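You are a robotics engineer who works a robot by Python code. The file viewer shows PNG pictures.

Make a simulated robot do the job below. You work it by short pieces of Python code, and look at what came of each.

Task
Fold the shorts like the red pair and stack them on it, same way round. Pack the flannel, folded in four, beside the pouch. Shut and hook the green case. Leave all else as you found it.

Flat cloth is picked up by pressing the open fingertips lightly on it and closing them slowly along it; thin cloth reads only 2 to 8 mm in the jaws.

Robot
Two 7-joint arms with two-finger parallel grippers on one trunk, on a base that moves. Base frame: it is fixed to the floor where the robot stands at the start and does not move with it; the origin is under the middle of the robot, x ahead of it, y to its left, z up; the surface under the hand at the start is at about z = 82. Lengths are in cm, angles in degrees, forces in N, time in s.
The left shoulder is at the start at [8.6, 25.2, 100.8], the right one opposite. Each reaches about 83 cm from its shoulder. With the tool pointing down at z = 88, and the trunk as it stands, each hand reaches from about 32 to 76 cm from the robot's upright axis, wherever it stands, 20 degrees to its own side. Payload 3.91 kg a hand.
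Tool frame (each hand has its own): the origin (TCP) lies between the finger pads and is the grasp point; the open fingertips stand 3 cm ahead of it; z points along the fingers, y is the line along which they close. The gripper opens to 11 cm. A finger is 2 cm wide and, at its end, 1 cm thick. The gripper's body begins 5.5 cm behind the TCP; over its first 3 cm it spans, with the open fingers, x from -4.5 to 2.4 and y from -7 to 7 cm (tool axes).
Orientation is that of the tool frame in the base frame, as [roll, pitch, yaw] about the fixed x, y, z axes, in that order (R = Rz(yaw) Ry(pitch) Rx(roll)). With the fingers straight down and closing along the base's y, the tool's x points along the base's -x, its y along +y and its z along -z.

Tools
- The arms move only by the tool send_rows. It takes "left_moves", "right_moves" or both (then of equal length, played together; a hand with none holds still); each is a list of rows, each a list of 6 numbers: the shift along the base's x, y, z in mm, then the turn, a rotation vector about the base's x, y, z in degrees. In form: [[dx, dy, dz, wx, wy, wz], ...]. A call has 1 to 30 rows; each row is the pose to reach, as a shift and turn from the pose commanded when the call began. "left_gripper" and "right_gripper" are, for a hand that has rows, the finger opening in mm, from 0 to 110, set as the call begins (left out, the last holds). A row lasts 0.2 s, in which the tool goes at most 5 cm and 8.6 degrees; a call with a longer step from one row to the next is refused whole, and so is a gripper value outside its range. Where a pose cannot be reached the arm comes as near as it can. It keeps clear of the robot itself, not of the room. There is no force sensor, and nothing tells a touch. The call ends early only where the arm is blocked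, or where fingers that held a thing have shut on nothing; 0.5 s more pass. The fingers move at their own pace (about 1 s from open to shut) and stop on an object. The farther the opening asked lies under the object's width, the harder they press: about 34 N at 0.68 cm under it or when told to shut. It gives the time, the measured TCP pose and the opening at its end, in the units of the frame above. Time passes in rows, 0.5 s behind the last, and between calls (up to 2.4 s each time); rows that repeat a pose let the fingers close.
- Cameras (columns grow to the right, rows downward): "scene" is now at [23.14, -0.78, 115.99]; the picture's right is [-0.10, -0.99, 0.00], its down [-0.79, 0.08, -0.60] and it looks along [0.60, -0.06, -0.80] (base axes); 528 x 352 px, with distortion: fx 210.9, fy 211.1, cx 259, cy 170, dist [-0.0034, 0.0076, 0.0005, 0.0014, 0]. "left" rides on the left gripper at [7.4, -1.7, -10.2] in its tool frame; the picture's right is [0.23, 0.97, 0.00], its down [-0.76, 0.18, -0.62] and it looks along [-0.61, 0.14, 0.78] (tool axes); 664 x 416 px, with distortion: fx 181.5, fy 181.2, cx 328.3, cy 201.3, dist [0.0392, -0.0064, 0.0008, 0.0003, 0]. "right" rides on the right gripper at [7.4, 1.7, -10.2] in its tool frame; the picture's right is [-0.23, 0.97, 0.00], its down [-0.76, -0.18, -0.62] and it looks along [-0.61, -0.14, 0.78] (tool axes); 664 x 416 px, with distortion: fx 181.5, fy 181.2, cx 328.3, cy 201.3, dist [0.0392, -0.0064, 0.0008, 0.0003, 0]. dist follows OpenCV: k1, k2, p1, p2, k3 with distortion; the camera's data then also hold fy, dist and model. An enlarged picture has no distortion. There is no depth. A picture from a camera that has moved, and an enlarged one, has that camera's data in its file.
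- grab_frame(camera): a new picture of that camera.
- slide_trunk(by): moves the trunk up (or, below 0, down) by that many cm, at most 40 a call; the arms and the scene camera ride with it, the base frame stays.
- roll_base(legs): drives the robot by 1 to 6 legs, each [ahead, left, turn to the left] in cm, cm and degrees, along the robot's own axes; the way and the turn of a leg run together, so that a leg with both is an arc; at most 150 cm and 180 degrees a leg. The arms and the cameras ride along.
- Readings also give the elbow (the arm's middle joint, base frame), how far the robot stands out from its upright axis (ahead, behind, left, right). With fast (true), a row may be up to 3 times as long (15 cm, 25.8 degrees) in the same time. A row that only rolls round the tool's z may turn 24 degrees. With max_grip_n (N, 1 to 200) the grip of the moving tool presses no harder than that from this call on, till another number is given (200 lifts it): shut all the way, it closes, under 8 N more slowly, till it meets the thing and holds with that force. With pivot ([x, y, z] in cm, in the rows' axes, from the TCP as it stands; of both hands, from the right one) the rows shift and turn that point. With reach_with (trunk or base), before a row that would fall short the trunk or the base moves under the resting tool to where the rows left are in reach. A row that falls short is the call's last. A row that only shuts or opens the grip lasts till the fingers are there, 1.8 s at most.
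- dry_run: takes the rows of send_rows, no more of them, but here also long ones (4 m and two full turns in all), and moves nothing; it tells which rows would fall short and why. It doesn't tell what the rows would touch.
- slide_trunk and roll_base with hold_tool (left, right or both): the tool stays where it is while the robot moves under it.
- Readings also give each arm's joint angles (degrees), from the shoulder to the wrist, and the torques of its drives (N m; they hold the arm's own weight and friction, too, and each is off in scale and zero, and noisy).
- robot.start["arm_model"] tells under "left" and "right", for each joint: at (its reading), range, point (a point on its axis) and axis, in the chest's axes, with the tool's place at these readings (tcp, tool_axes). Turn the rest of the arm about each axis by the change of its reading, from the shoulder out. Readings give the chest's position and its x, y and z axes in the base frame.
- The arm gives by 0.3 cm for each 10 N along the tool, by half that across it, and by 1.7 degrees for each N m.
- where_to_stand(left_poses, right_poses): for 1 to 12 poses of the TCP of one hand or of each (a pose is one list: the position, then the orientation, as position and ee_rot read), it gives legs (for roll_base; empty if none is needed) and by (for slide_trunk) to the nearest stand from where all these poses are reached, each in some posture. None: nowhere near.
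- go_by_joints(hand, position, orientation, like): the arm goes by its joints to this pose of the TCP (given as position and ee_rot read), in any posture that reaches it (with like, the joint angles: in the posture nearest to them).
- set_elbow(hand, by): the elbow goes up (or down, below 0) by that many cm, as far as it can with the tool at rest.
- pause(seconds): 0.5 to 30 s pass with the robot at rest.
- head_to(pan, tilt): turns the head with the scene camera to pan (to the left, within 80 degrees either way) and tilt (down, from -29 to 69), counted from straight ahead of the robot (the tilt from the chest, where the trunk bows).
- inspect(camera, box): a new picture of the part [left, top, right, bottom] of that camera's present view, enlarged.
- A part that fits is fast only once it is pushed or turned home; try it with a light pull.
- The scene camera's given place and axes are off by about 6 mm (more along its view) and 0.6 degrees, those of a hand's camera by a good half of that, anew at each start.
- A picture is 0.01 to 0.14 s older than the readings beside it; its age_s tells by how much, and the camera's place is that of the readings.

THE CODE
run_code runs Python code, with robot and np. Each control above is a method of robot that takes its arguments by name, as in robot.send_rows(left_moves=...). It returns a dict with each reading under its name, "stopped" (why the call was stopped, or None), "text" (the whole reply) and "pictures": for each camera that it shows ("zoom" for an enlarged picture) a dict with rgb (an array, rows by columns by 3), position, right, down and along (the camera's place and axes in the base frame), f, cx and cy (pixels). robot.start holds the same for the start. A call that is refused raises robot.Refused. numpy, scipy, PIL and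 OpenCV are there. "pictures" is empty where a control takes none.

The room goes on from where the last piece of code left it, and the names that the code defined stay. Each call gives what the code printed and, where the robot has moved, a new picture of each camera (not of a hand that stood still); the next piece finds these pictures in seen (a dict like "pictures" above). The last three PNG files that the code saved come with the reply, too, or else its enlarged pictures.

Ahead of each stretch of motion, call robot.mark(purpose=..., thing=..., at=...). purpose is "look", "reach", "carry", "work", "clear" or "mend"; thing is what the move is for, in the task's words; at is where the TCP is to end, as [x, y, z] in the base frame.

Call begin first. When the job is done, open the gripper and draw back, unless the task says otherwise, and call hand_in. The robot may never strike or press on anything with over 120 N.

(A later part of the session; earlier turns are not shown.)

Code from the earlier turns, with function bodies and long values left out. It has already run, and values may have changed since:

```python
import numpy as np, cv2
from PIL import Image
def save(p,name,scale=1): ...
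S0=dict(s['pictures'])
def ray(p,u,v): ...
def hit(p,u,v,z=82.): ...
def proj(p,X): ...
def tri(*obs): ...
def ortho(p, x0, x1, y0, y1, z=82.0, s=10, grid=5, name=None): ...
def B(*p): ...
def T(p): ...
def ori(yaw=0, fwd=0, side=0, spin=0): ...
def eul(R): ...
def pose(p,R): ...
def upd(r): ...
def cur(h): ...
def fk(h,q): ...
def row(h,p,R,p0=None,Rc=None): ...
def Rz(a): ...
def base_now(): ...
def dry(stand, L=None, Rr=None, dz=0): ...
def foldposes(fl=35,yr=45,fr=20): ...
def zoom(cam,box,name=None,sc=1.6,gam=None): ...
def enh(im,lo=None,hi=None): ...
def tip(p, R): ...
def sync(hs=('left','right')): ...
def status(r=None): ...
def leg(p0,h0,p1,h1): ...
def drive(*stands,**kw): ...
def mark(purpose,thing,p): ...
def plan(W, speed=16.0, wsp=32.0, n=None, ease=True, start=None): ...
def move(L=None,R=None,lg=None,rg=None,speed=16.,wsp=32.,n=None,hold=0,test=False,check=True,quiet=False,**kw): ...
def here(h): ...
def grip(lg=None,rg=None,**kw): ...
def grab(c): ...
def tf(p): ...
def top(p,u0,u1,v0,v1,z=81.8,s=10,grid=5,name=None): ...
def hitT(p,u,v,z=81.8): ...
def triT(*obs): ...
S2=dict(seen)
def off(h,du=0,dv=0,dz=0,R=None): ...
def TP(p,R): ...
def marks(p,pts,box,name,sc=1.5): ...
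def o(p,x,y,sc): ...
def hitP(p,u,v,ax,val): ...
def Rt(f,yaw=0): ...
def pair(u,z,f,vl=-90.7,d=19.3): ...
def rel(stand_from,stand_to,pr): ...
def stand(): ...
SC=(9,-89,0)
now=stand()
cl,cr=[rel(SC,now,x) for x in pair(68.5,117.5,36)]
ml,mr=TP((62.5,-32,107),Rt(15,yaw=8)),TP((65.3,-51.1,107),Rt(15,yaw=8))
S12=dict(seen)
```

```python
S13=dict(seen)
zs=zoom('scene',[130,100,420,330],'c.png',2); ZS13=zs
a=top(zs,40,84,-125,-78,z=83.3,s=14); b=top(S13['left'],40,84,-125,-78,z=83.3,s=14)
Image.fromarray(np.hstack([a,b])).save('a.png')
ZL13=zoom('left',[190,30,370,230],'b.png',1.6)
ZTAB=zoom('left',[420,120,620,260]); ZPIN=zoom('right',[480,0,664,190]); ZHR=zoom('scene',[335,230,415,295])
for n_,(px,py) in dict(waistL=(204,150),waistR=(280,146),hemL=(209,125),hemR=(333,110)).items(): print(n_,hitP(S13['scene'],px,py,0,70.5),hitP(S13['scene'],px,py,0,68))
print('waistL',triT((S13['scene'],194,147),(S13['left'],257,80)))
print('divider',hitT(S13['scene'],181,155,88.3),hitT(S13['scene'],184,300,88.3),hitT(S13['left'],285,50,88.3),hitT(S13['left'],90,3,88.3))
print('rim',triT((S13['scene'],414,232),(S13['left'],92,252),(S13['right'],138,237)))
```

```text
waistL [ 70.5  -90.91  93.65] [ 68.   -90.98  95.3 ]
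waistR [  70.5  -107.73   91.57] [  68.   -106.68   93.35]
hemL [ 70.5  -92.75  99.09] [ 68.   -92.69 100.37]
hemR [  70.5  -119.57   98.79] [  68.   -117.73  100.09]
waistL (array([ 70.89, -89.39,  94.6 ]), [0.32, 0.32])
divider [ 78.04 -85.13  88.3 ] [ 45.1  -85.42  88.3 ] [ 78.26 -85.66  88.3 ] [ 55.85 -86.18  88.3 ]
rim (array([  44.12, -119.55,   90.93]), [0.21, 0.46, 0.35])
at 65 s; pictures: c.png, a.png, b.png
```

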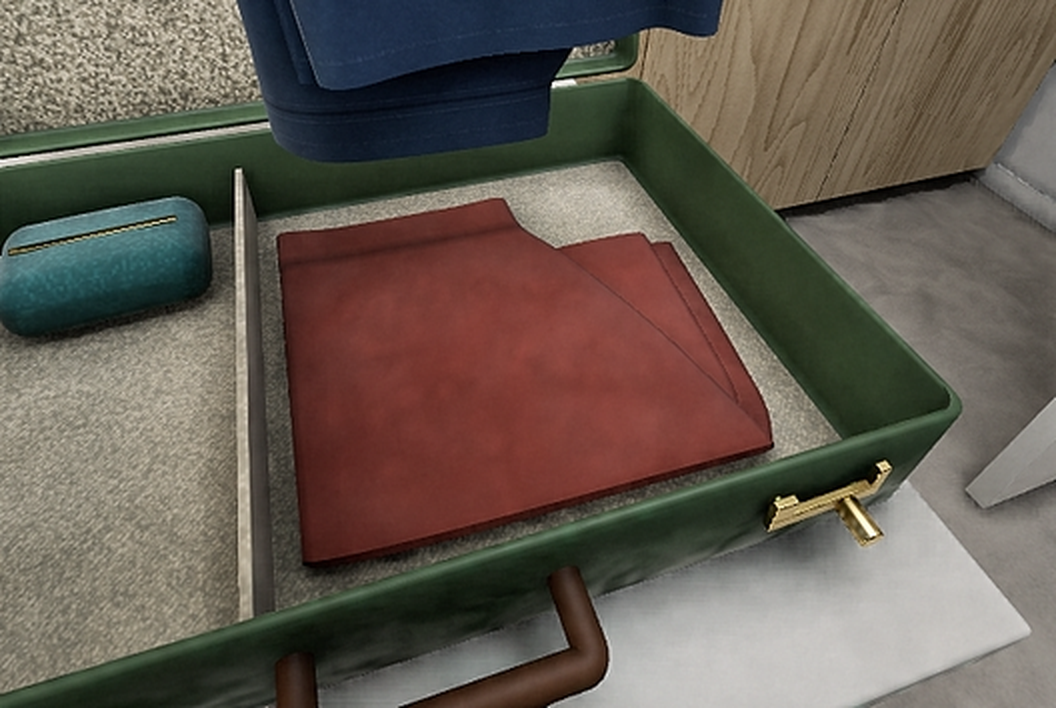

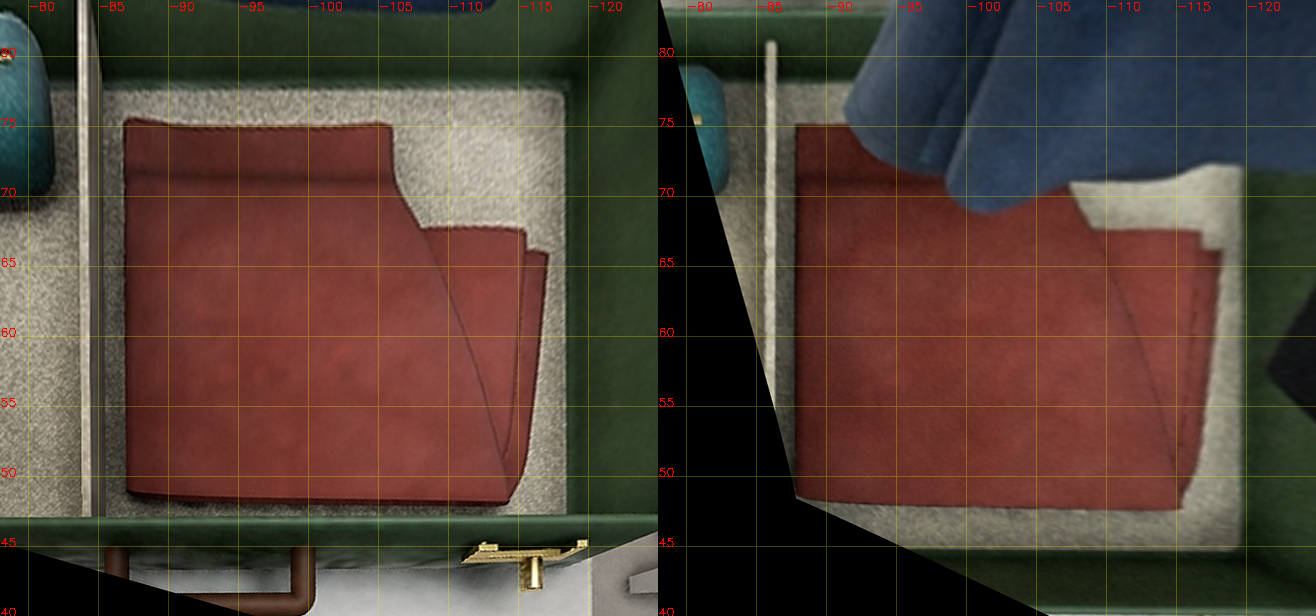

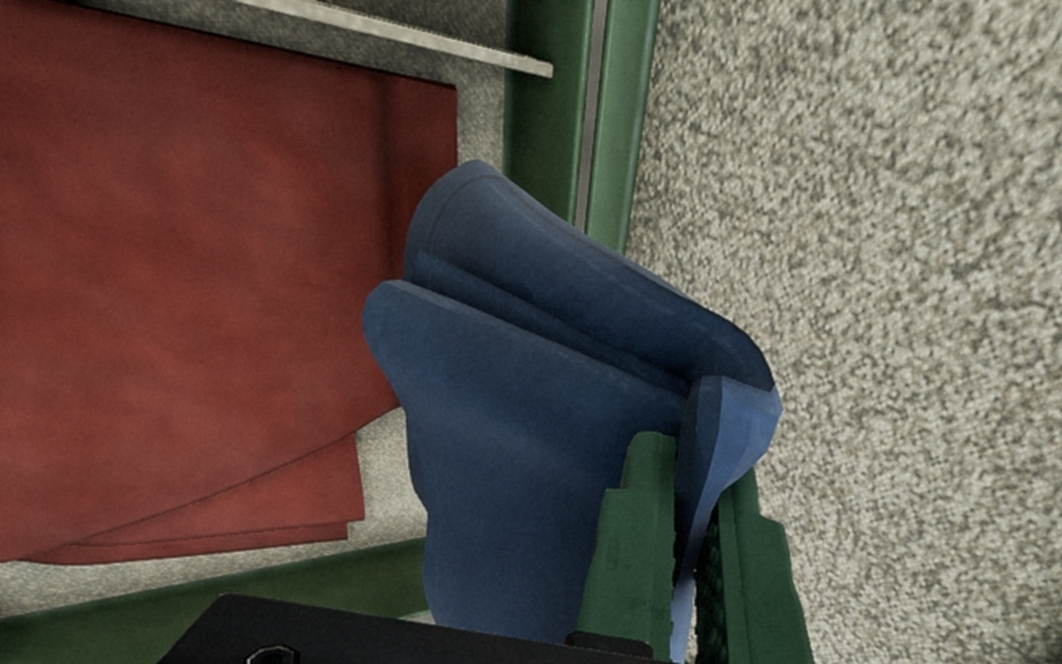

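```python
path=[pair(72.5,113,32,-90.6),pair(73.8,108.2,28,-90.5),pair(71.5,104.3,24,-90.5),pair(68.5,100.8,21,-90.5)]
mark('carry','shorts',path[-1][1][0])
move(L=[a for a,b in path],R=[b for a,b in path],speed=9)
zoom('left',[150,0,420,240],'b.png',1.6);
```

```text
t=67.6 stop=None base(u,v,h)=[  8.95 -88.93] -0.9
 left tcp [ 67.37 -90.59 103.56] err [-0.05 -0.09 -0.04] aerr 0.5 open 0.74 q [139, 6, -74, 76, 79, -102, -21] tq [17.88, 1.11, 7.84, -0.83, -0.37, -0.06, -0.25] elbow [ 50. -64. 111.]
 right tcp [  67.35 -109.85  103.6 ] err [-0.07 -0.05 -0.  ] aerr 0.3 open 0.82 q [147, 38, -86, 94, -88, 93, -35] tq [15.4, -4.1, 7.8, -1.42, -0.44, -0.06, 0.31] elbow [  43. -133.  112.]
  ["left joints allow a turn about the tool's z of: [150.0, -190.0]", "right joints allow a turn about the tool's z of: [210.0, -130.0]"]
at 68 s; pictures: scene, right, left, b.png
```

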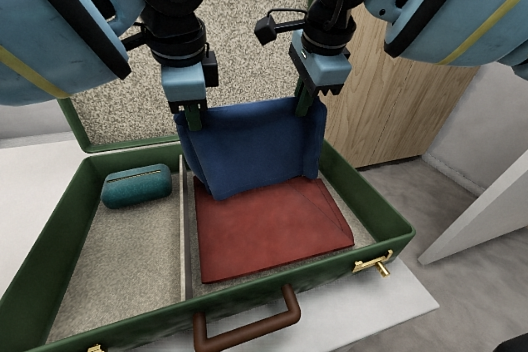

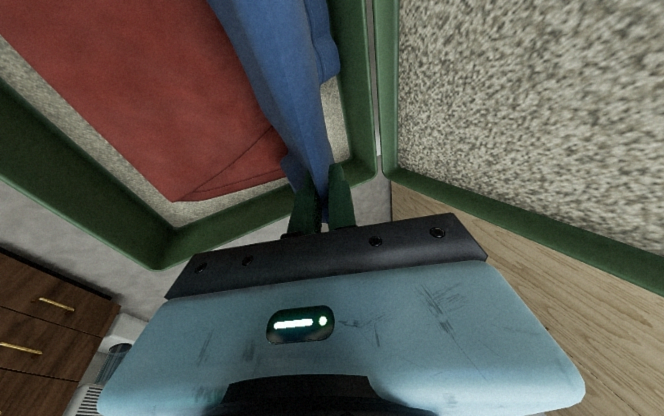

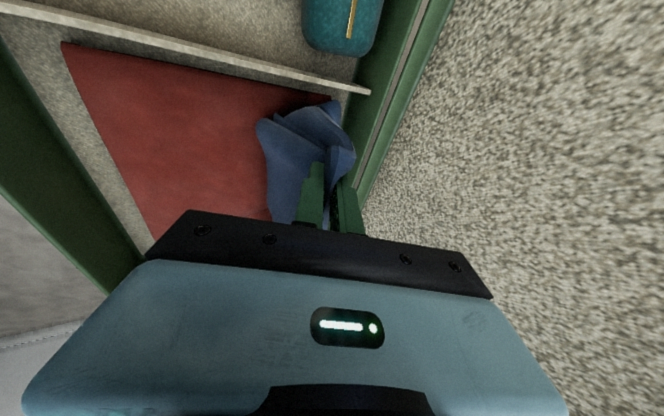

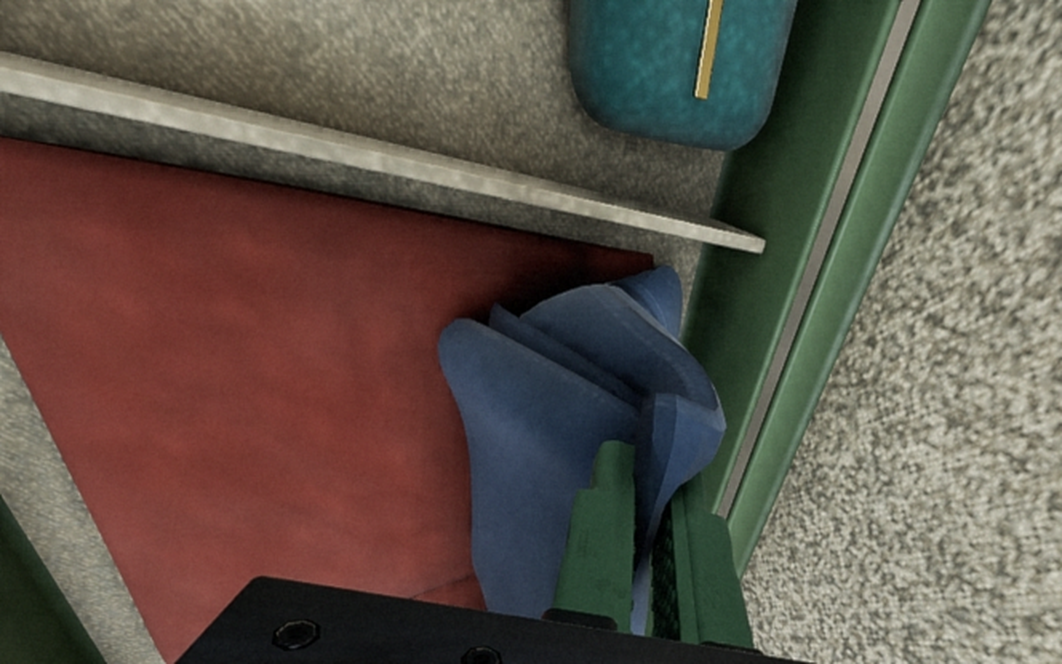

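```python
path=[pair(64,98.8,19,-90.5),pair(59,94.8,17,-90.5)]
mark('carry','shorts',path[-1][1][0])
move(L=[a for a,b in path],R=[b for a,b in path],speed=9)
zoom('left',[150,0,450,240],'b.png',1.6);zoom('scene',[150,100,380,300],'c.png',2);
```

```text
t=69.8 stop=None base(u,v,h)=[  8.95 -88.93] -0.9
 left tcp [ 58.08 -90.54  97.7 ] err [-0.05 -0.04  0.03] aerr 0.1 open 0.74 q [139, 12, -81, 99, 89, -98, -2] tq [16.78, 0.74, 8.35, -1.35, -0.22, -0.16, -0.24] elbow [ 50. -60. 110.]
 right tcp [  58.07 -109.89   97.68] err [-0.06 -0.09  0.01] aerr 0.4 open 0.82 q [145, 47, -87, 117, -85, 92, -21] tq [12.42, -4.37, 7.72, -2.06, -0.4, 0.05, 0.35] elbow [  40. -137.  110.]
  ["left joints allow a turn about the tool's z of: [170.0, -170.0]", "right joints allow a turn about the tool's z of: [190.0, -150.0]"]
at 70 s; pictures: scene, right, left, b.png, c.png
```

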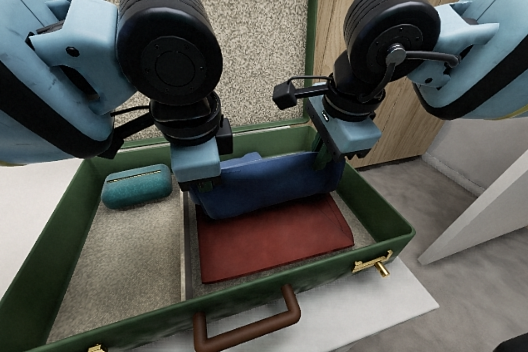

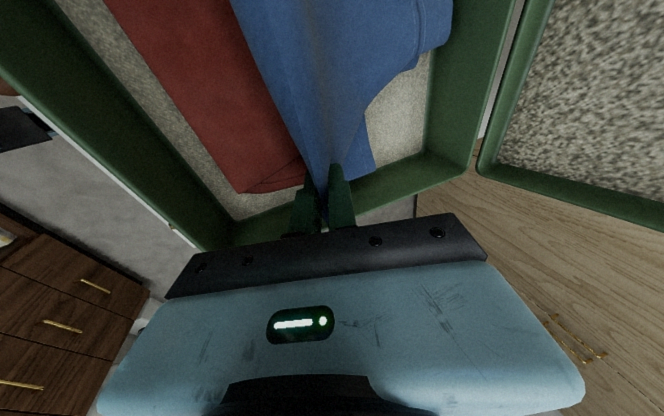

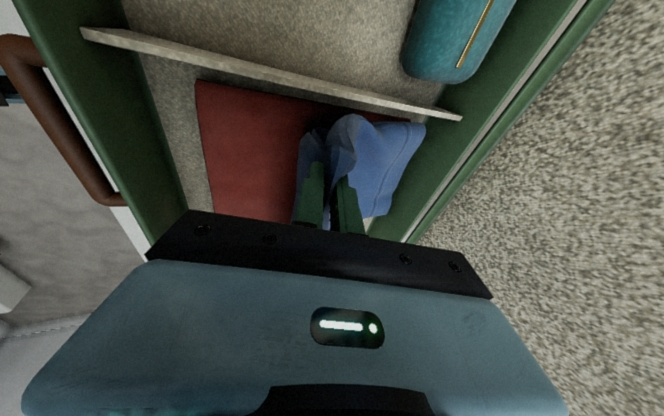

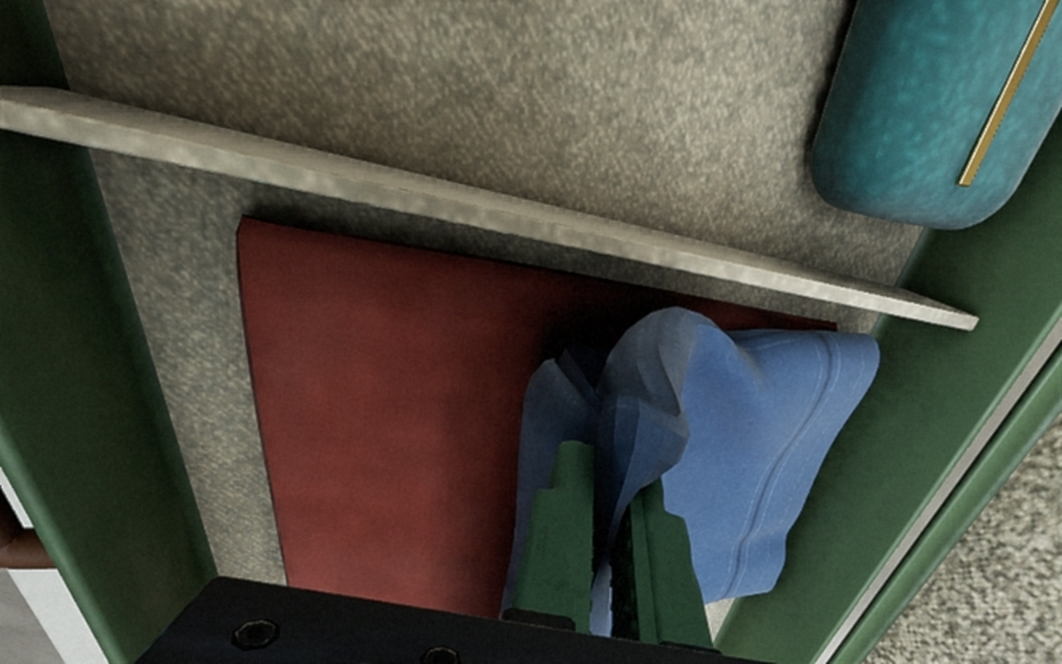

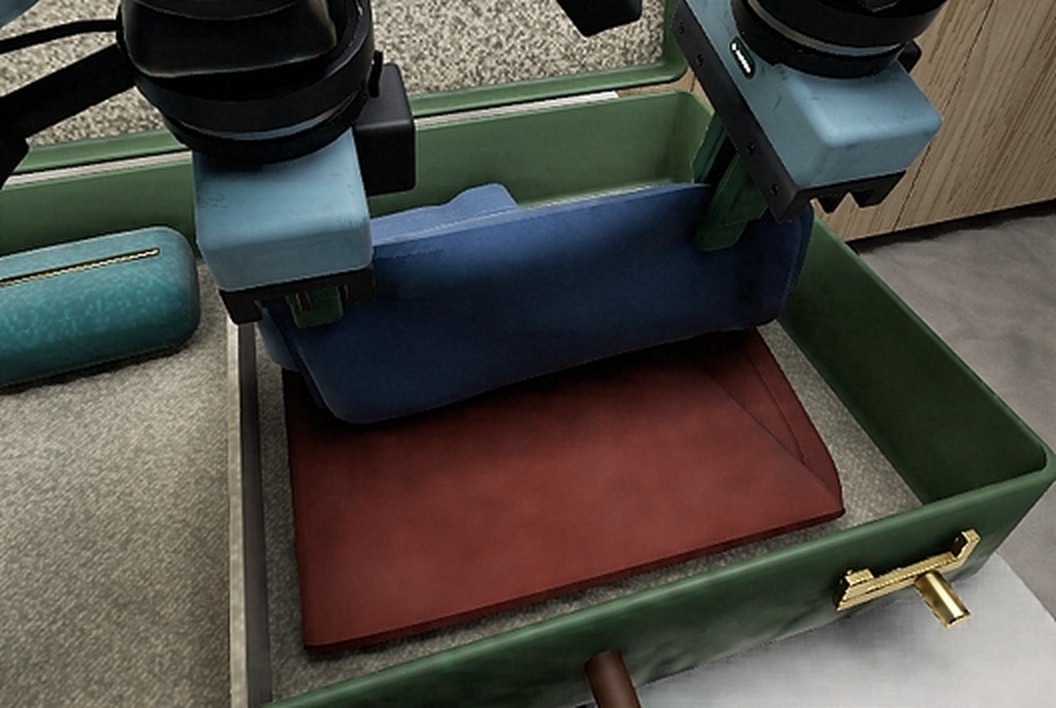

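```python
path=[pair(54.5,90.5,16,-90.6),pair(51.3,86.2,16,-90.7)]
mark('carry','shorts',path[-1][1][0])
move(L=[a for a,b in path],R=[b for a,b in path],speed=8)
```

```text
t=72.0 stop=None base(u,v,h)=[  8.95 -88.93] -0.9
 left tcp [ 50.43 -90.79  89.17] err [-0.05 -0.09  0.09] aerr 0.3 open 0.74 q [133, 12, -86, 117, 84, -95, 15] tq [14.26, -0.25, 7.96, -0.78, 0.06, -0.02, -0.23] elbow [ 51. -60. 106.]
 right tcp [  50.42 -110.11   89.12] err [-0.05 -0.11  0.04] aerr 0.2 open 0.82 q [140, 54, -92, 137, -93, 87, -8] tq [9.86, -3.98, 6.41, -0.37, -0.23, -0.01, 0.36] elbow [  38. -140.  107.]
  ["left joints allow a turn about the tool's z of: [180.0, -160.0]", "right joints allow a turn about the tool's z of: [180.0, -160.0]"]
at 72 s; pictures: scene, right, left
```

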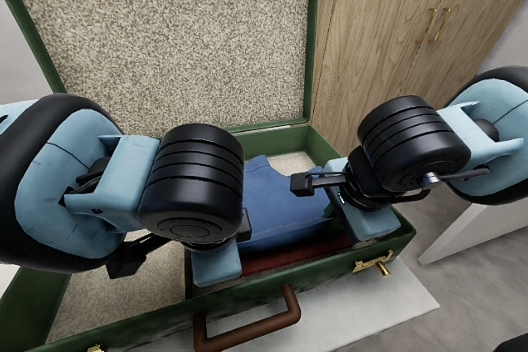

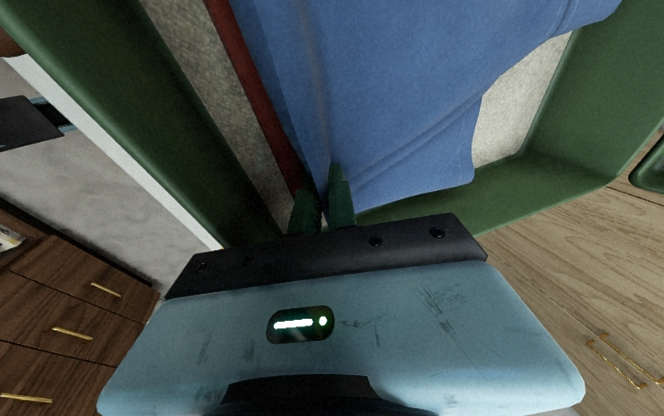

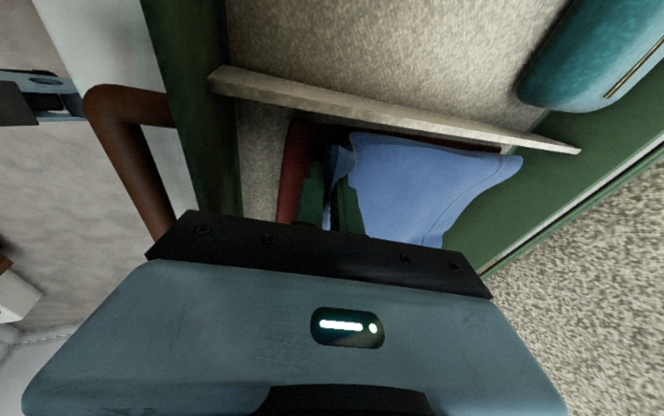

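```python
path=[pair(51.2,87.2,12,-90.7),pair(49.6,89.3,3,-90.7),pair(49,93.5,0,-90.7)]
Lw=[a for a,b in path]+[((54,-78,103),ori(yaw=-60))]; Rw=[b for a,b in path]+[((54,-115,104),ori(yaw=-70))]
mark('clear','shorts',Rw[-1][0])
move(L=Lw,R=Rw,lg=42,rg=42,speed=[2.5,6,10,18])
```

```text
t=75.3 stop=None base(u,v,h)=[  8.95 -88.93] -0.9
 left tcp [ 54.01 -78.13 103.09] err [ 0.01 -0.13  0.09] aerr 0.2 open 4.17 q [148, 31, -82, 104, 115, -103, 18] tq [15.12, -1.15, 7.3, -2.14, 0.09, 0.15, -0.23] elbow [ 45. -50. 114.]
 right tcp [  53.92 -115.09  104.04] err [-0.08 -0.09  0.04] aerr 0.2 open 4.21 q [148, 50, -81, 107, -66, 110, -48] tq [12.02, -5.93, 6.88, -1.21, -0.14, 0.07, 0.41] elbow [  38. -139.  111.]
  ["left joints allow a turn about the tool's z of: [190.0, -160.0]", "right joints allow a turn about the tool's z of: [220.0, -120.0]"]
at 75 s; pictures: scene, right, left
```

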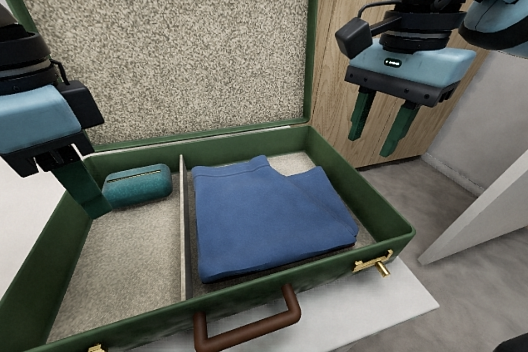

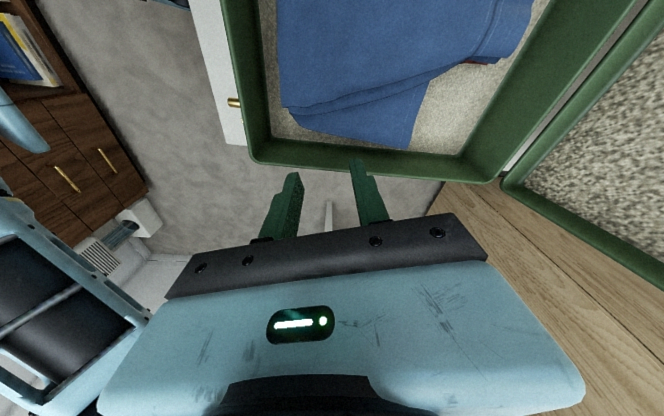

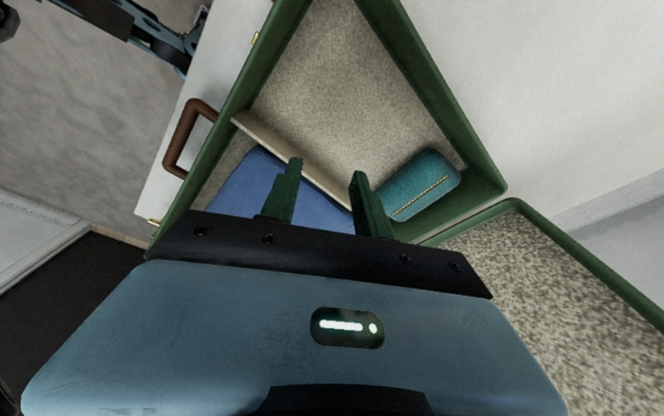

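```python
S14=dict(seen)
zs=zoom('scene',[170,130,390,300],'b.png',2)
a=top(zs,40,84,-125,-78,z=84.8,s=14); b=top(S14['right'],40,84,-125,-78,z=84.6,s=14)
Image.fromarray(np.hstack([a,b])).save('a.png')
ims=[top(p,50,82,2,34,z=82.8,s=14) for p in(S0['scene'],S0['right'],S2['scene'])]
Image.fromarray(np.hstack(ims)).save('c.png')
```

```text
at 75 s; pictures: b.png, a.png, c.png
```

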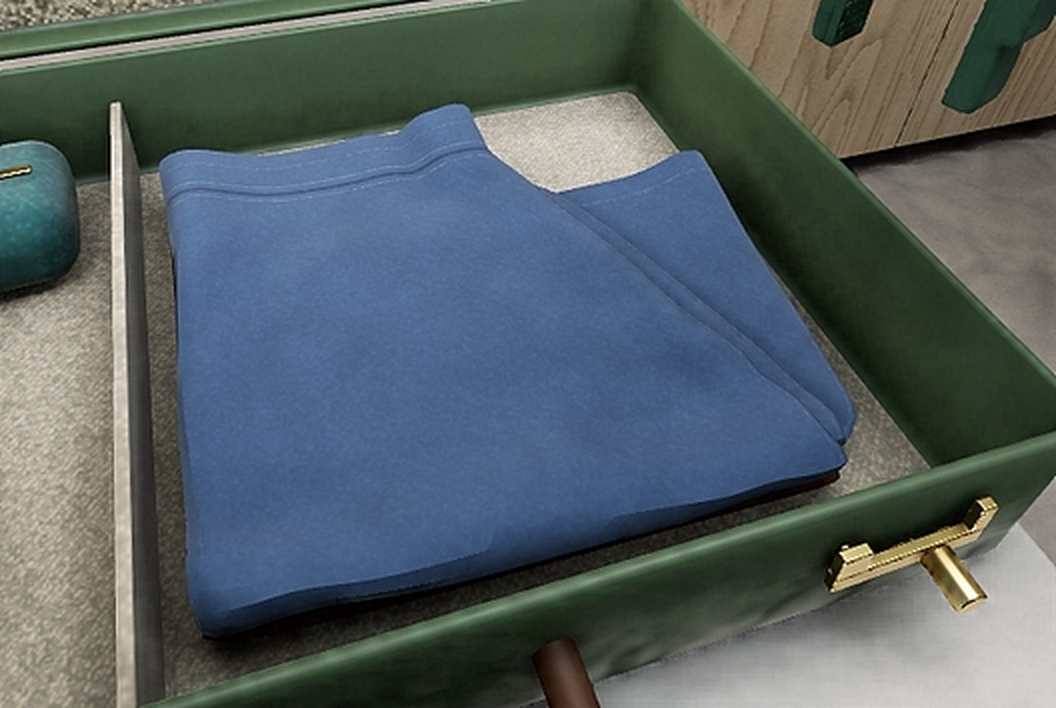

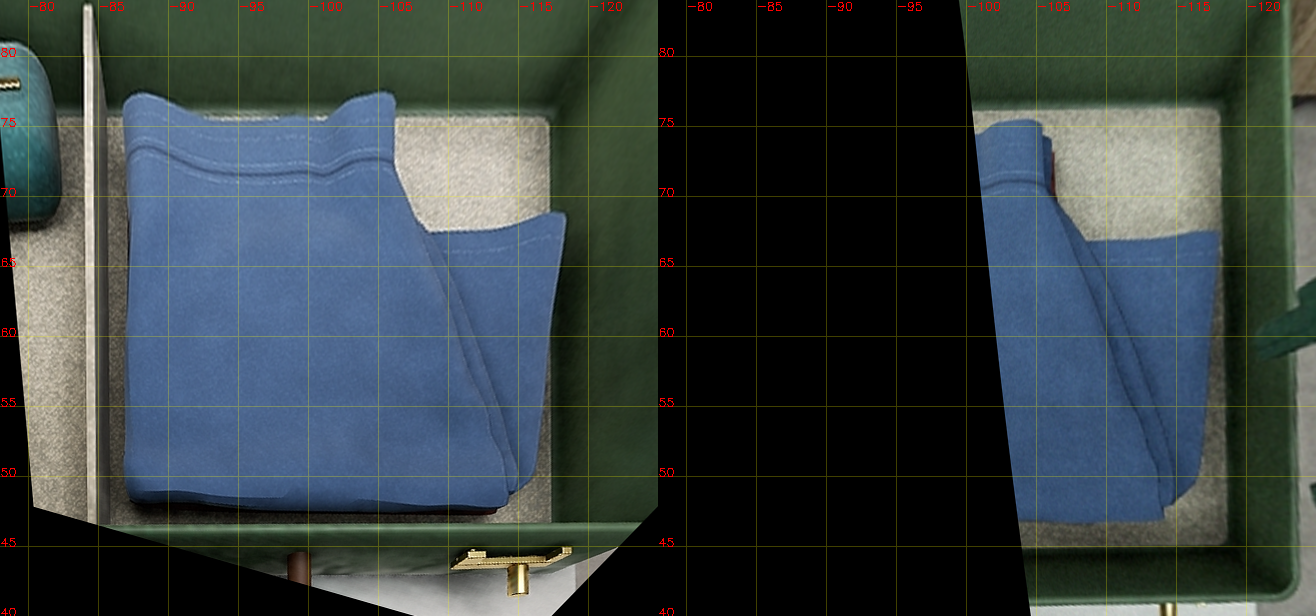

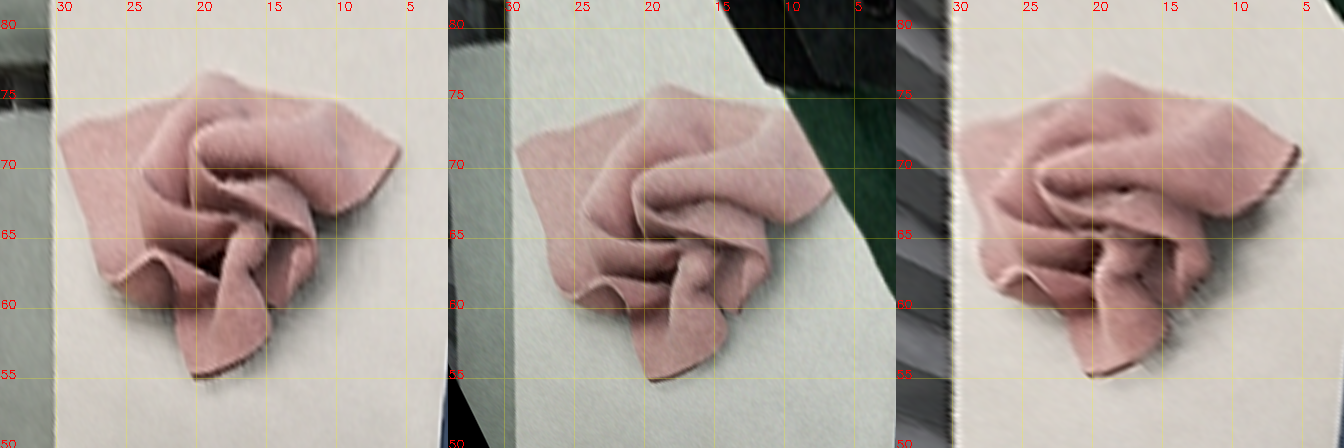

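```python
def side_view(p,v,u0=-20,u1=180,z0=20,z1=150,s=3):
    p=tf(p); us=u0+(np.arange(int((u1-u0)*s))+.5)/s; zs=z1-(np.arange(int((z1-z0)*s))+.5)/s
    ZZ,UU=np.meshgrid(zs,us,indexing='ij'); P=np.stack([UU.ravel(),np.full(UU.size,v),ZZ.ravel()],1)
    uv=proj(p,P).astype(np.float32); Q=P-p['position']; dd=Q@p['along']; uv[(dd<=1)|(np.linalg.norm(Q,axis=1)>2.7*dd)]=-10
    im=cv2.remap(p['rgb'],uv[:,0].reshape(UU.shape),uv[:,1].reshape(UU.shape),cv2.INTER_CUBIC)
    for u in range(u0,u1,20): cv2.line(im,(int((u-u0)*s),0),(int((u-u0)*s),12),(255,255,0)); cv2.putText(im,str(u),(int((u-u0)*s),22),0,.4,(255,0,0))
    for z in range(z0,z1,20): cv2.line(im,(0,int((z1-z)*s)),(im.shape[1],int((z1-z)*s)),(120,120,0)); cv2.putText(im,str(z),(0,int((z1-z)*s)),0,.4,(255,0,0))
    return im
rows_=[np.hstack([side_view(p,v) for p in(S2['scene'],S0['left'])]) for v in(60,80,100)]
Image.fromarray(np.vstack(rows_)).save('a.png')
```

```text
at 75 s; pictures: a.png
```

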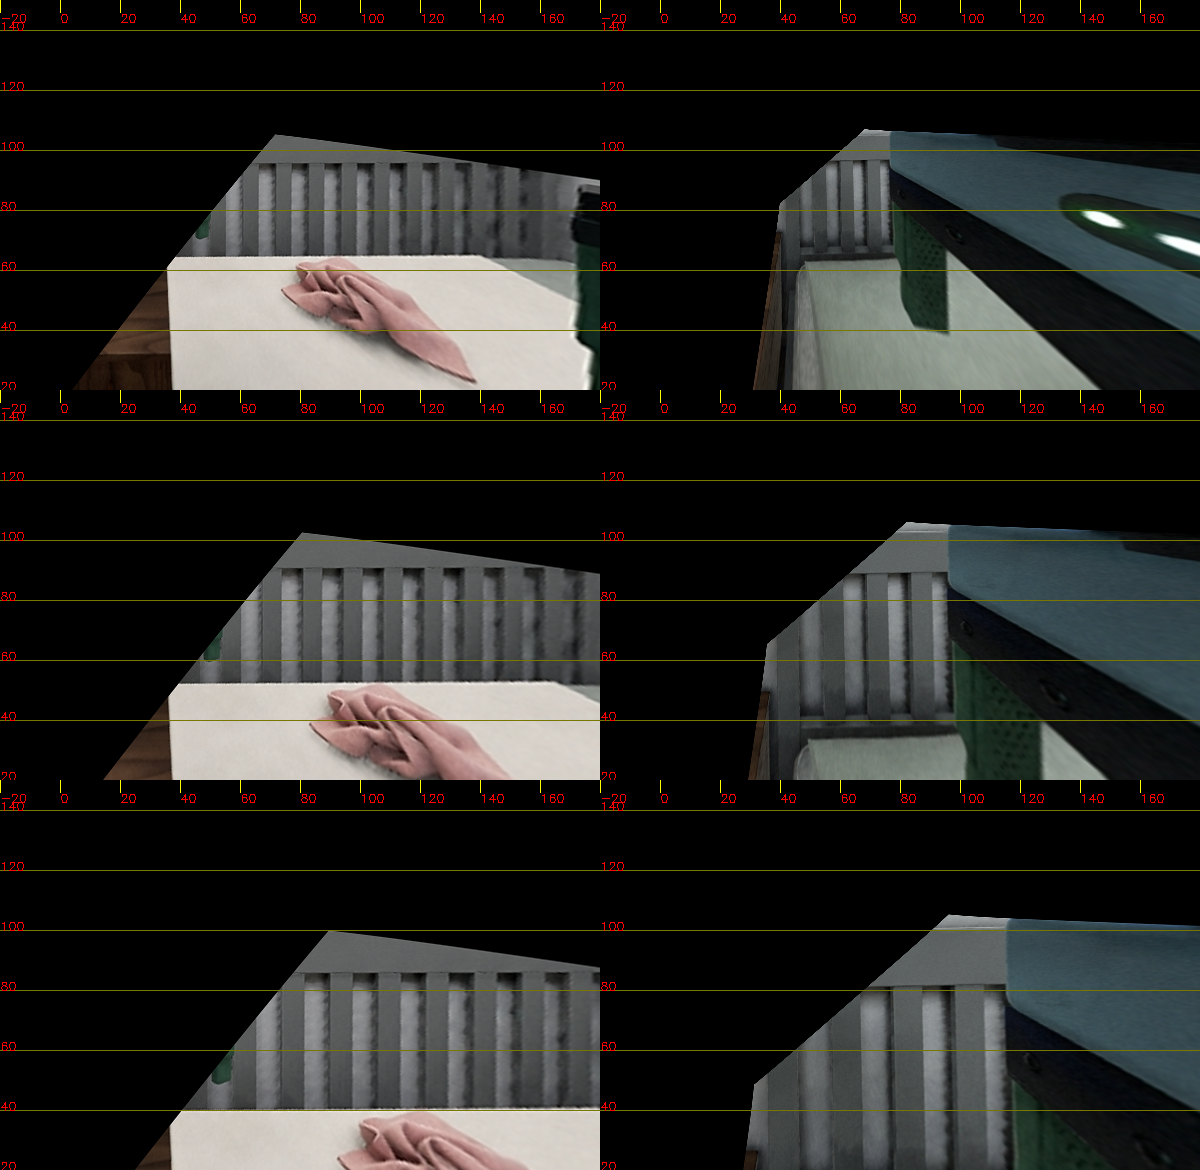

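```python
mark('reach','flannel',(48,13,103))
drive((3.5,0,0))
r=upd(robot.head_to(pan=12,tilt=42))
```

```text
t=83.4 stop=None base(u,v,h)=[ 3.76 -1.67] -0.6
 left tcp [ 49.05   9.35 103.02] err [0. 0. 0.] aerr 0.0 open 4.17 q [148, 31, -82, 104, 115, -103, 18] tq [14.76, -0.85, 7.67, -2.3, 0.01, 0.01, -0.17] elbow [ 40.  38. 114.]
 right tcp [ 49.13 -27.65 104.03] err [0. 0. 0.] aerr 0.0 open 4.21 q [148, 50, -81, 107, -66, 110, -48] tq [12.14, -5.16, 6.95, -1.37, -0.17, -0.01, 0.4] elbow [ 33. -51. 111.]
at 85 s; pictures: scene, right, left
```

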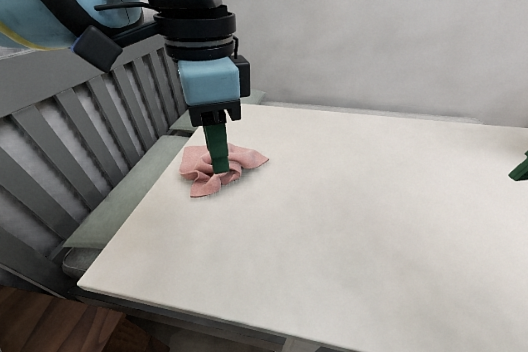

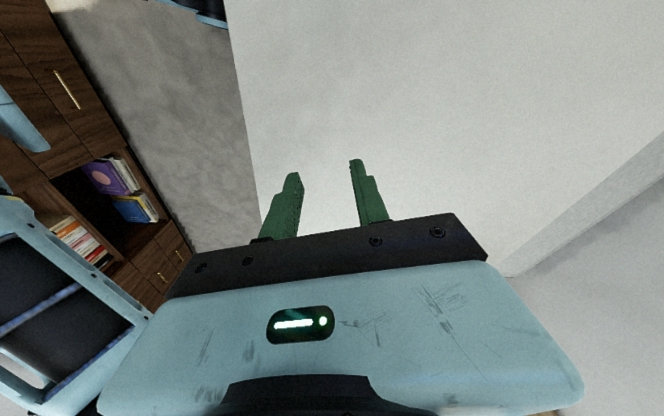

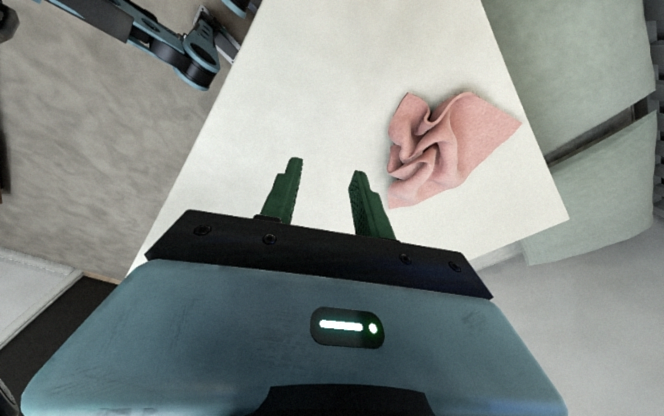

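```python
S15=dict(seen)
ZF1=zoom('left',[370,75,540,220],'a.png',1.8); ZF2=zoom('scene',[170,130,280,205],'b.png',2)
a=top(ZF1,50,82,2,34,z=82.8,s=20); b=top(ZF2,50,82,2,34,z=82.8,s=20)
Image.fromarray(np.hstack([a,b])).save('c.png')
```

```text
at 85 s; pictures: a.png, b.png, c.png
```

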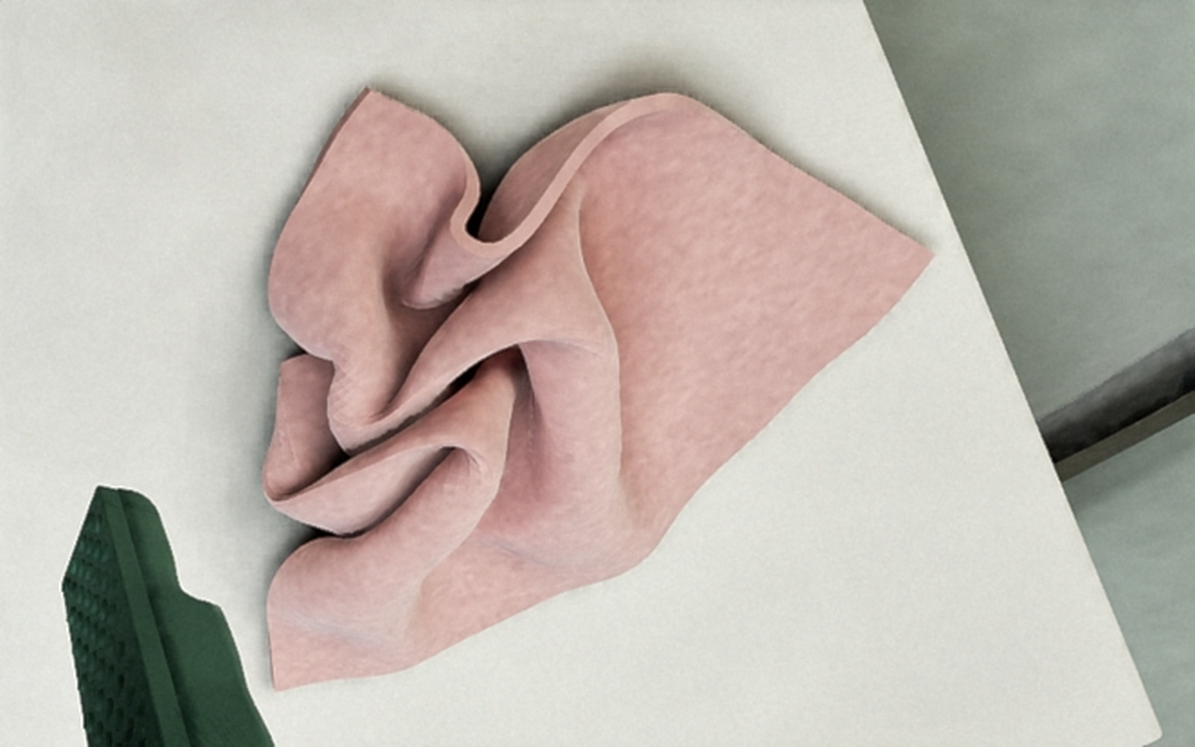

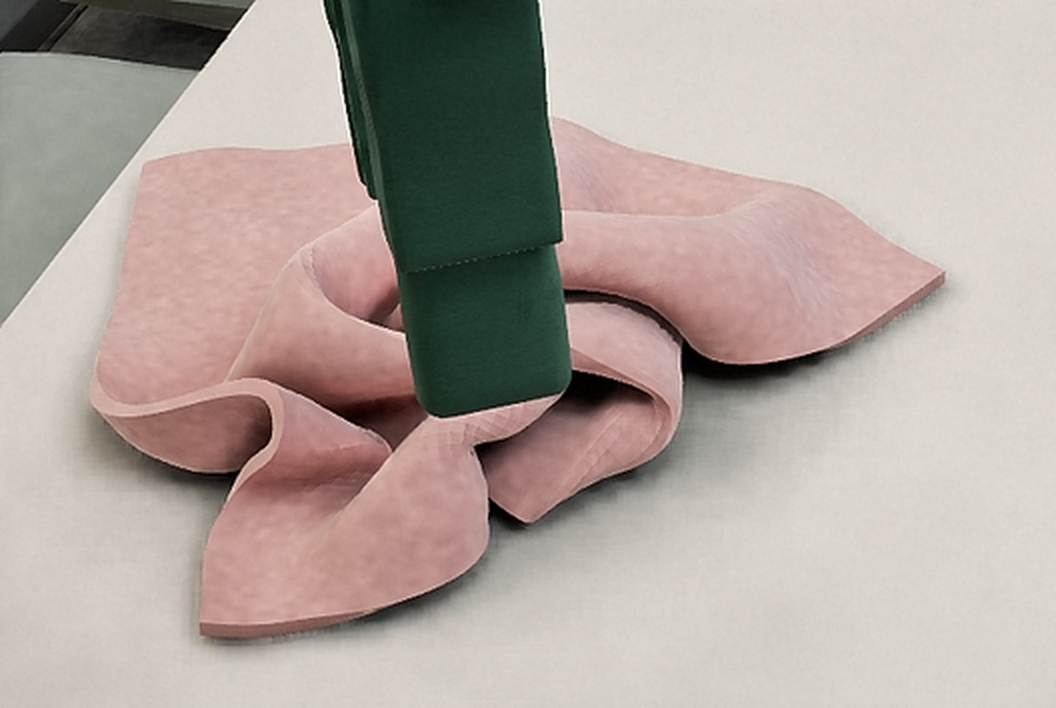

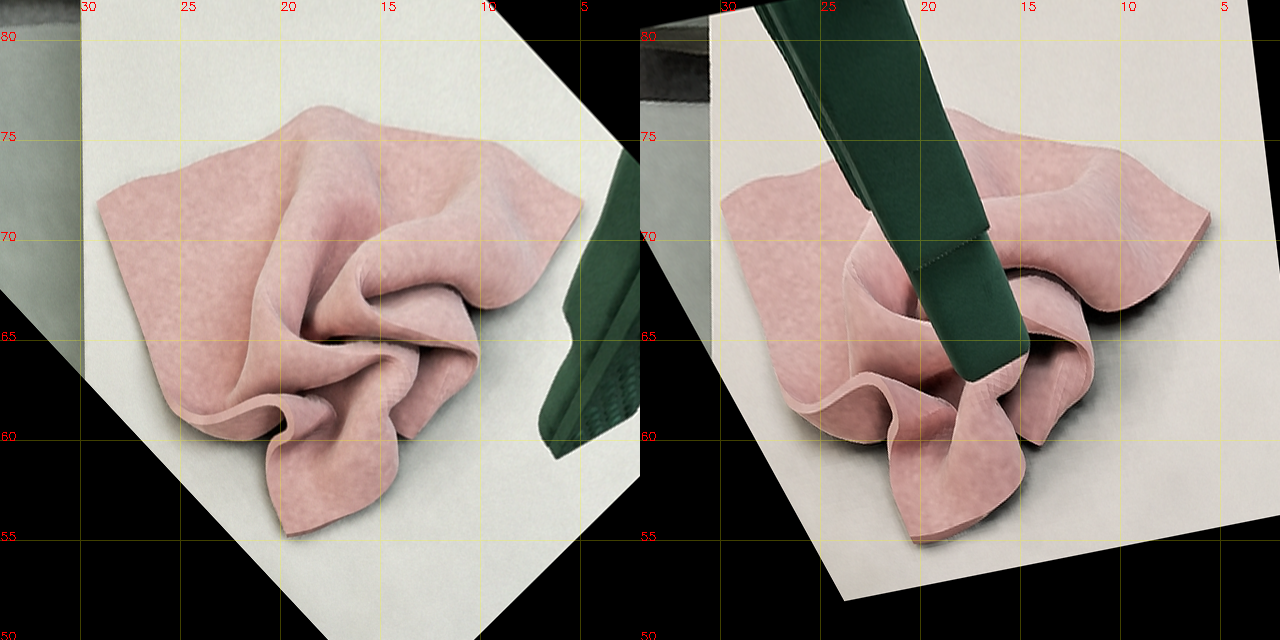

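```python
def oc(cdir,lean=0,f=0):
    # closing axis at angle cdir (deg from +u), camera to its left; lean: tips toward the camera side; f: tips along the closing axis
    return ori(yaw=cdir,spin=-90,fwd=f,side=lean)
gA=(69.6,26.3); gB=(69.9,8.7)
for lean in (10,18,25,32):
    RA=oc(18); RB=oc(-34,lean)
    print(lean,end=' ')
    move(L=[((64,24,96),oc(22)),TP(gA+(86,),RA),TP(gA+(82.3,),RA),TP((67,24,92),oc(10)),TP((64,15,108),oc(0,0,20))],
         R=[((62,-5,98),oc(-20,lean/2)),TP(gB+(86,),RB),TP(gB+(82.5,),RB),TP((67,4,92),oc(-20,lean/2)),TP((64,-9,108),oc(0,0,20))],test=True)
```

```text
10 28 rows: right hand would fall short: row 14, 15, 16, 17, 18, 19, 20 (row 14: the arm would meet the robot's body; short by 3.1 cm and 3.0 degrees; another posture of the arm reaches the last pose; with reach_with the robot looks for a place from which the rows are in reach)
18 28 rows: every row is in reach
25 28 rows: every row is in reach
32 28 rows: every row is in reach
at 85 s; pictures: scene
```

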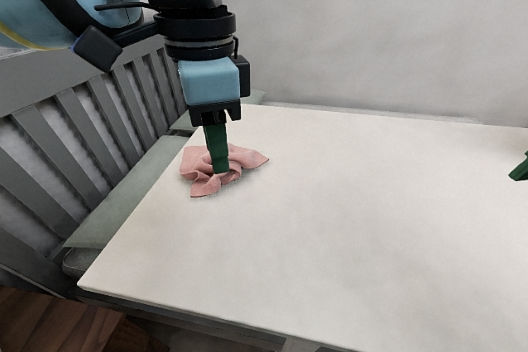

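```python
RA=oc(18); RB=oc(-34,20)
mark('reach','flannel',tip(gB+(86,),RB))
move(L=[((64,24,96),oc(22)),TP(gA+(86,),RA)],R=[((62,-5,98),oc(-20,10)),TP(gB+(86,),RB)],lg=45,rg=45,speed=[22,14],wsp=40)
S16=dict(seen)
def pads(g,cdir,op,z):
    c=np.array([np.cos(np.radians(cdir)),np.sin(np.radians(cdir))]); n=np.array([-c[1],c[0]])
    return [tuple(np.array(g)+sg*c*(op/2+k)+j*n)+(z,) for sg in(-1,1) for k in(0,1) for j in(-1,1)]
marks('left',pads(gA,18,4.5,82.4),[230,50,430,230],'a.png');marks('right',pads(gB,-34,4.5,82.4),[230,50,430,230],'b.png');
```

```text
t=88.0 stop=None base(u,v,h)=[ 3.76 -1.66] -0.6
 left tcp [69.62 26.24 89.01] err [ 0.02 -0.06  0.01] aerr 0.1 open 4.45 q [131, 34, -89, 64, 93, -95, -40] tq [19.53, -0.37, 7.55, 0.24, -0.14, 0.12, -0.08] elbow [ 42.  39. 105.]
 right tcp [69.34  7.86 88.79] err [ 0.01  0.01 -0.03] aerr 0.3 open 4.52 q [131, -7, -90, 45, -83, 73, -4] tq [19.55, -1.25, 5.97, 0.17, -0.2, -0.42, 0.43] elbow [ 45. -20. 105.]
  ["left joints allow a turn about the tool's z of: [130.0, -210.0]", "right joints allow a turn about the tool's z of: [180.0, -160.0]"]
at 88 s; pictures: scene, right, left, a.png, b.png
```

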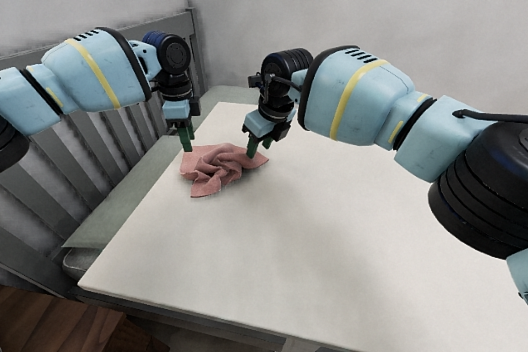

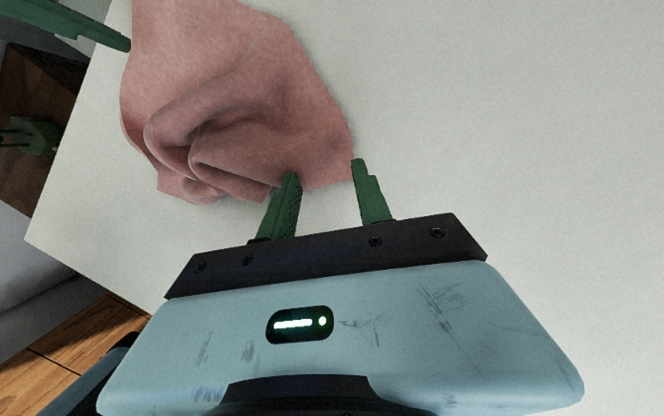

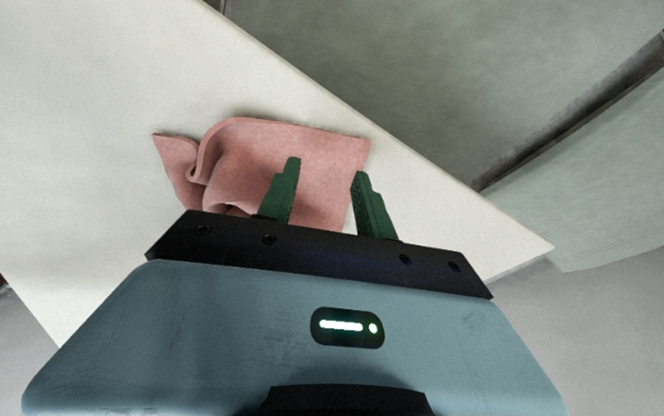

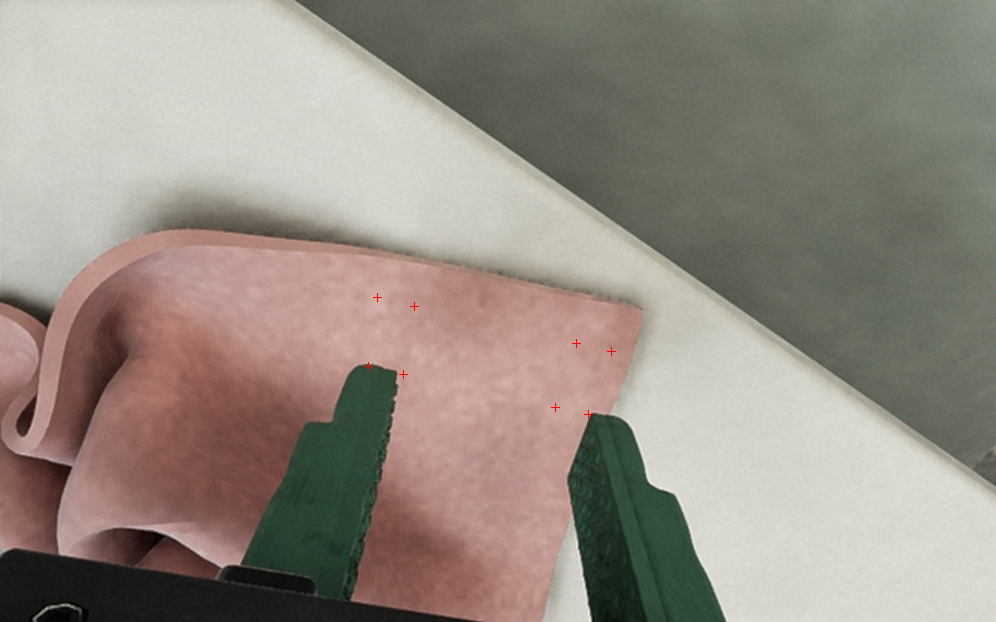

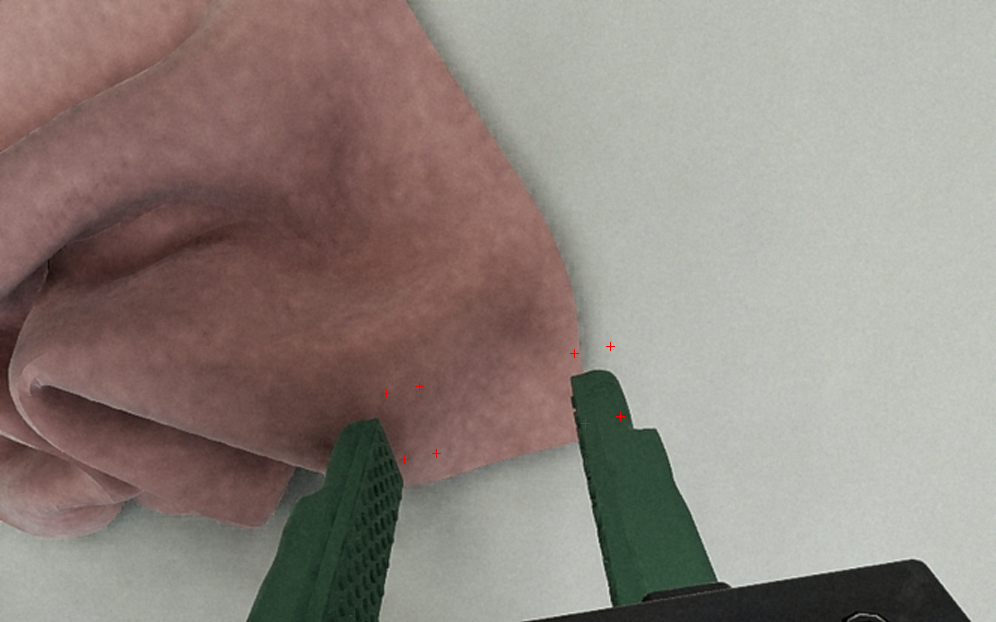

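```python
gA=(69.7,26.3); gB=(69.3,9.9)
mark('reach','flannel',tip(gB+(82.3,),RB))
move(L=[TP(gA+(84,),RA),TP(gA+(82.1,),RA)],R=[TP(gB+(84.3,),RB),TP(gB+(82.3,),RB)],speed=[8,4])
zoom('left',[230,90,430,240],'a.png',1.3);zoom('right',[230,90,430,240],'b.png',1.3);
```

```text
t=89.2 stop=None base(u,v,h)=[ 3.76 -1.66] -0.6
 left tcp [69.71 26.26 85.58] err [ 0.01 -0.04  0.48] aerr 0.3 open 4.45 q [128, 35, -89, 65, 91, -92, -40] tq [15.78, -1.29, 5.26, 0.9, 0.19, 0.1, -0.14] elbow [ 42.  40. 103.]
 right tcp [68.65  9.   85.57] err [-0.07 -0.05  0.45] aerr 0.5 open 4.52 q [128, -8, -92, 46, -85, 69, -2] tq [14.18, -3.1, 3.81, 0.51, -0.18, 0.17, 0.29] elbow [ 45. -20. 103.]
  ["left joints allow a turn about the tool's z of: [130.0, -210.0]", "right joints allow a turn about the tool's z of: [170.0, -170.0]"]
at 89 s; pictures: scene, right, left, a.png, b.png
```

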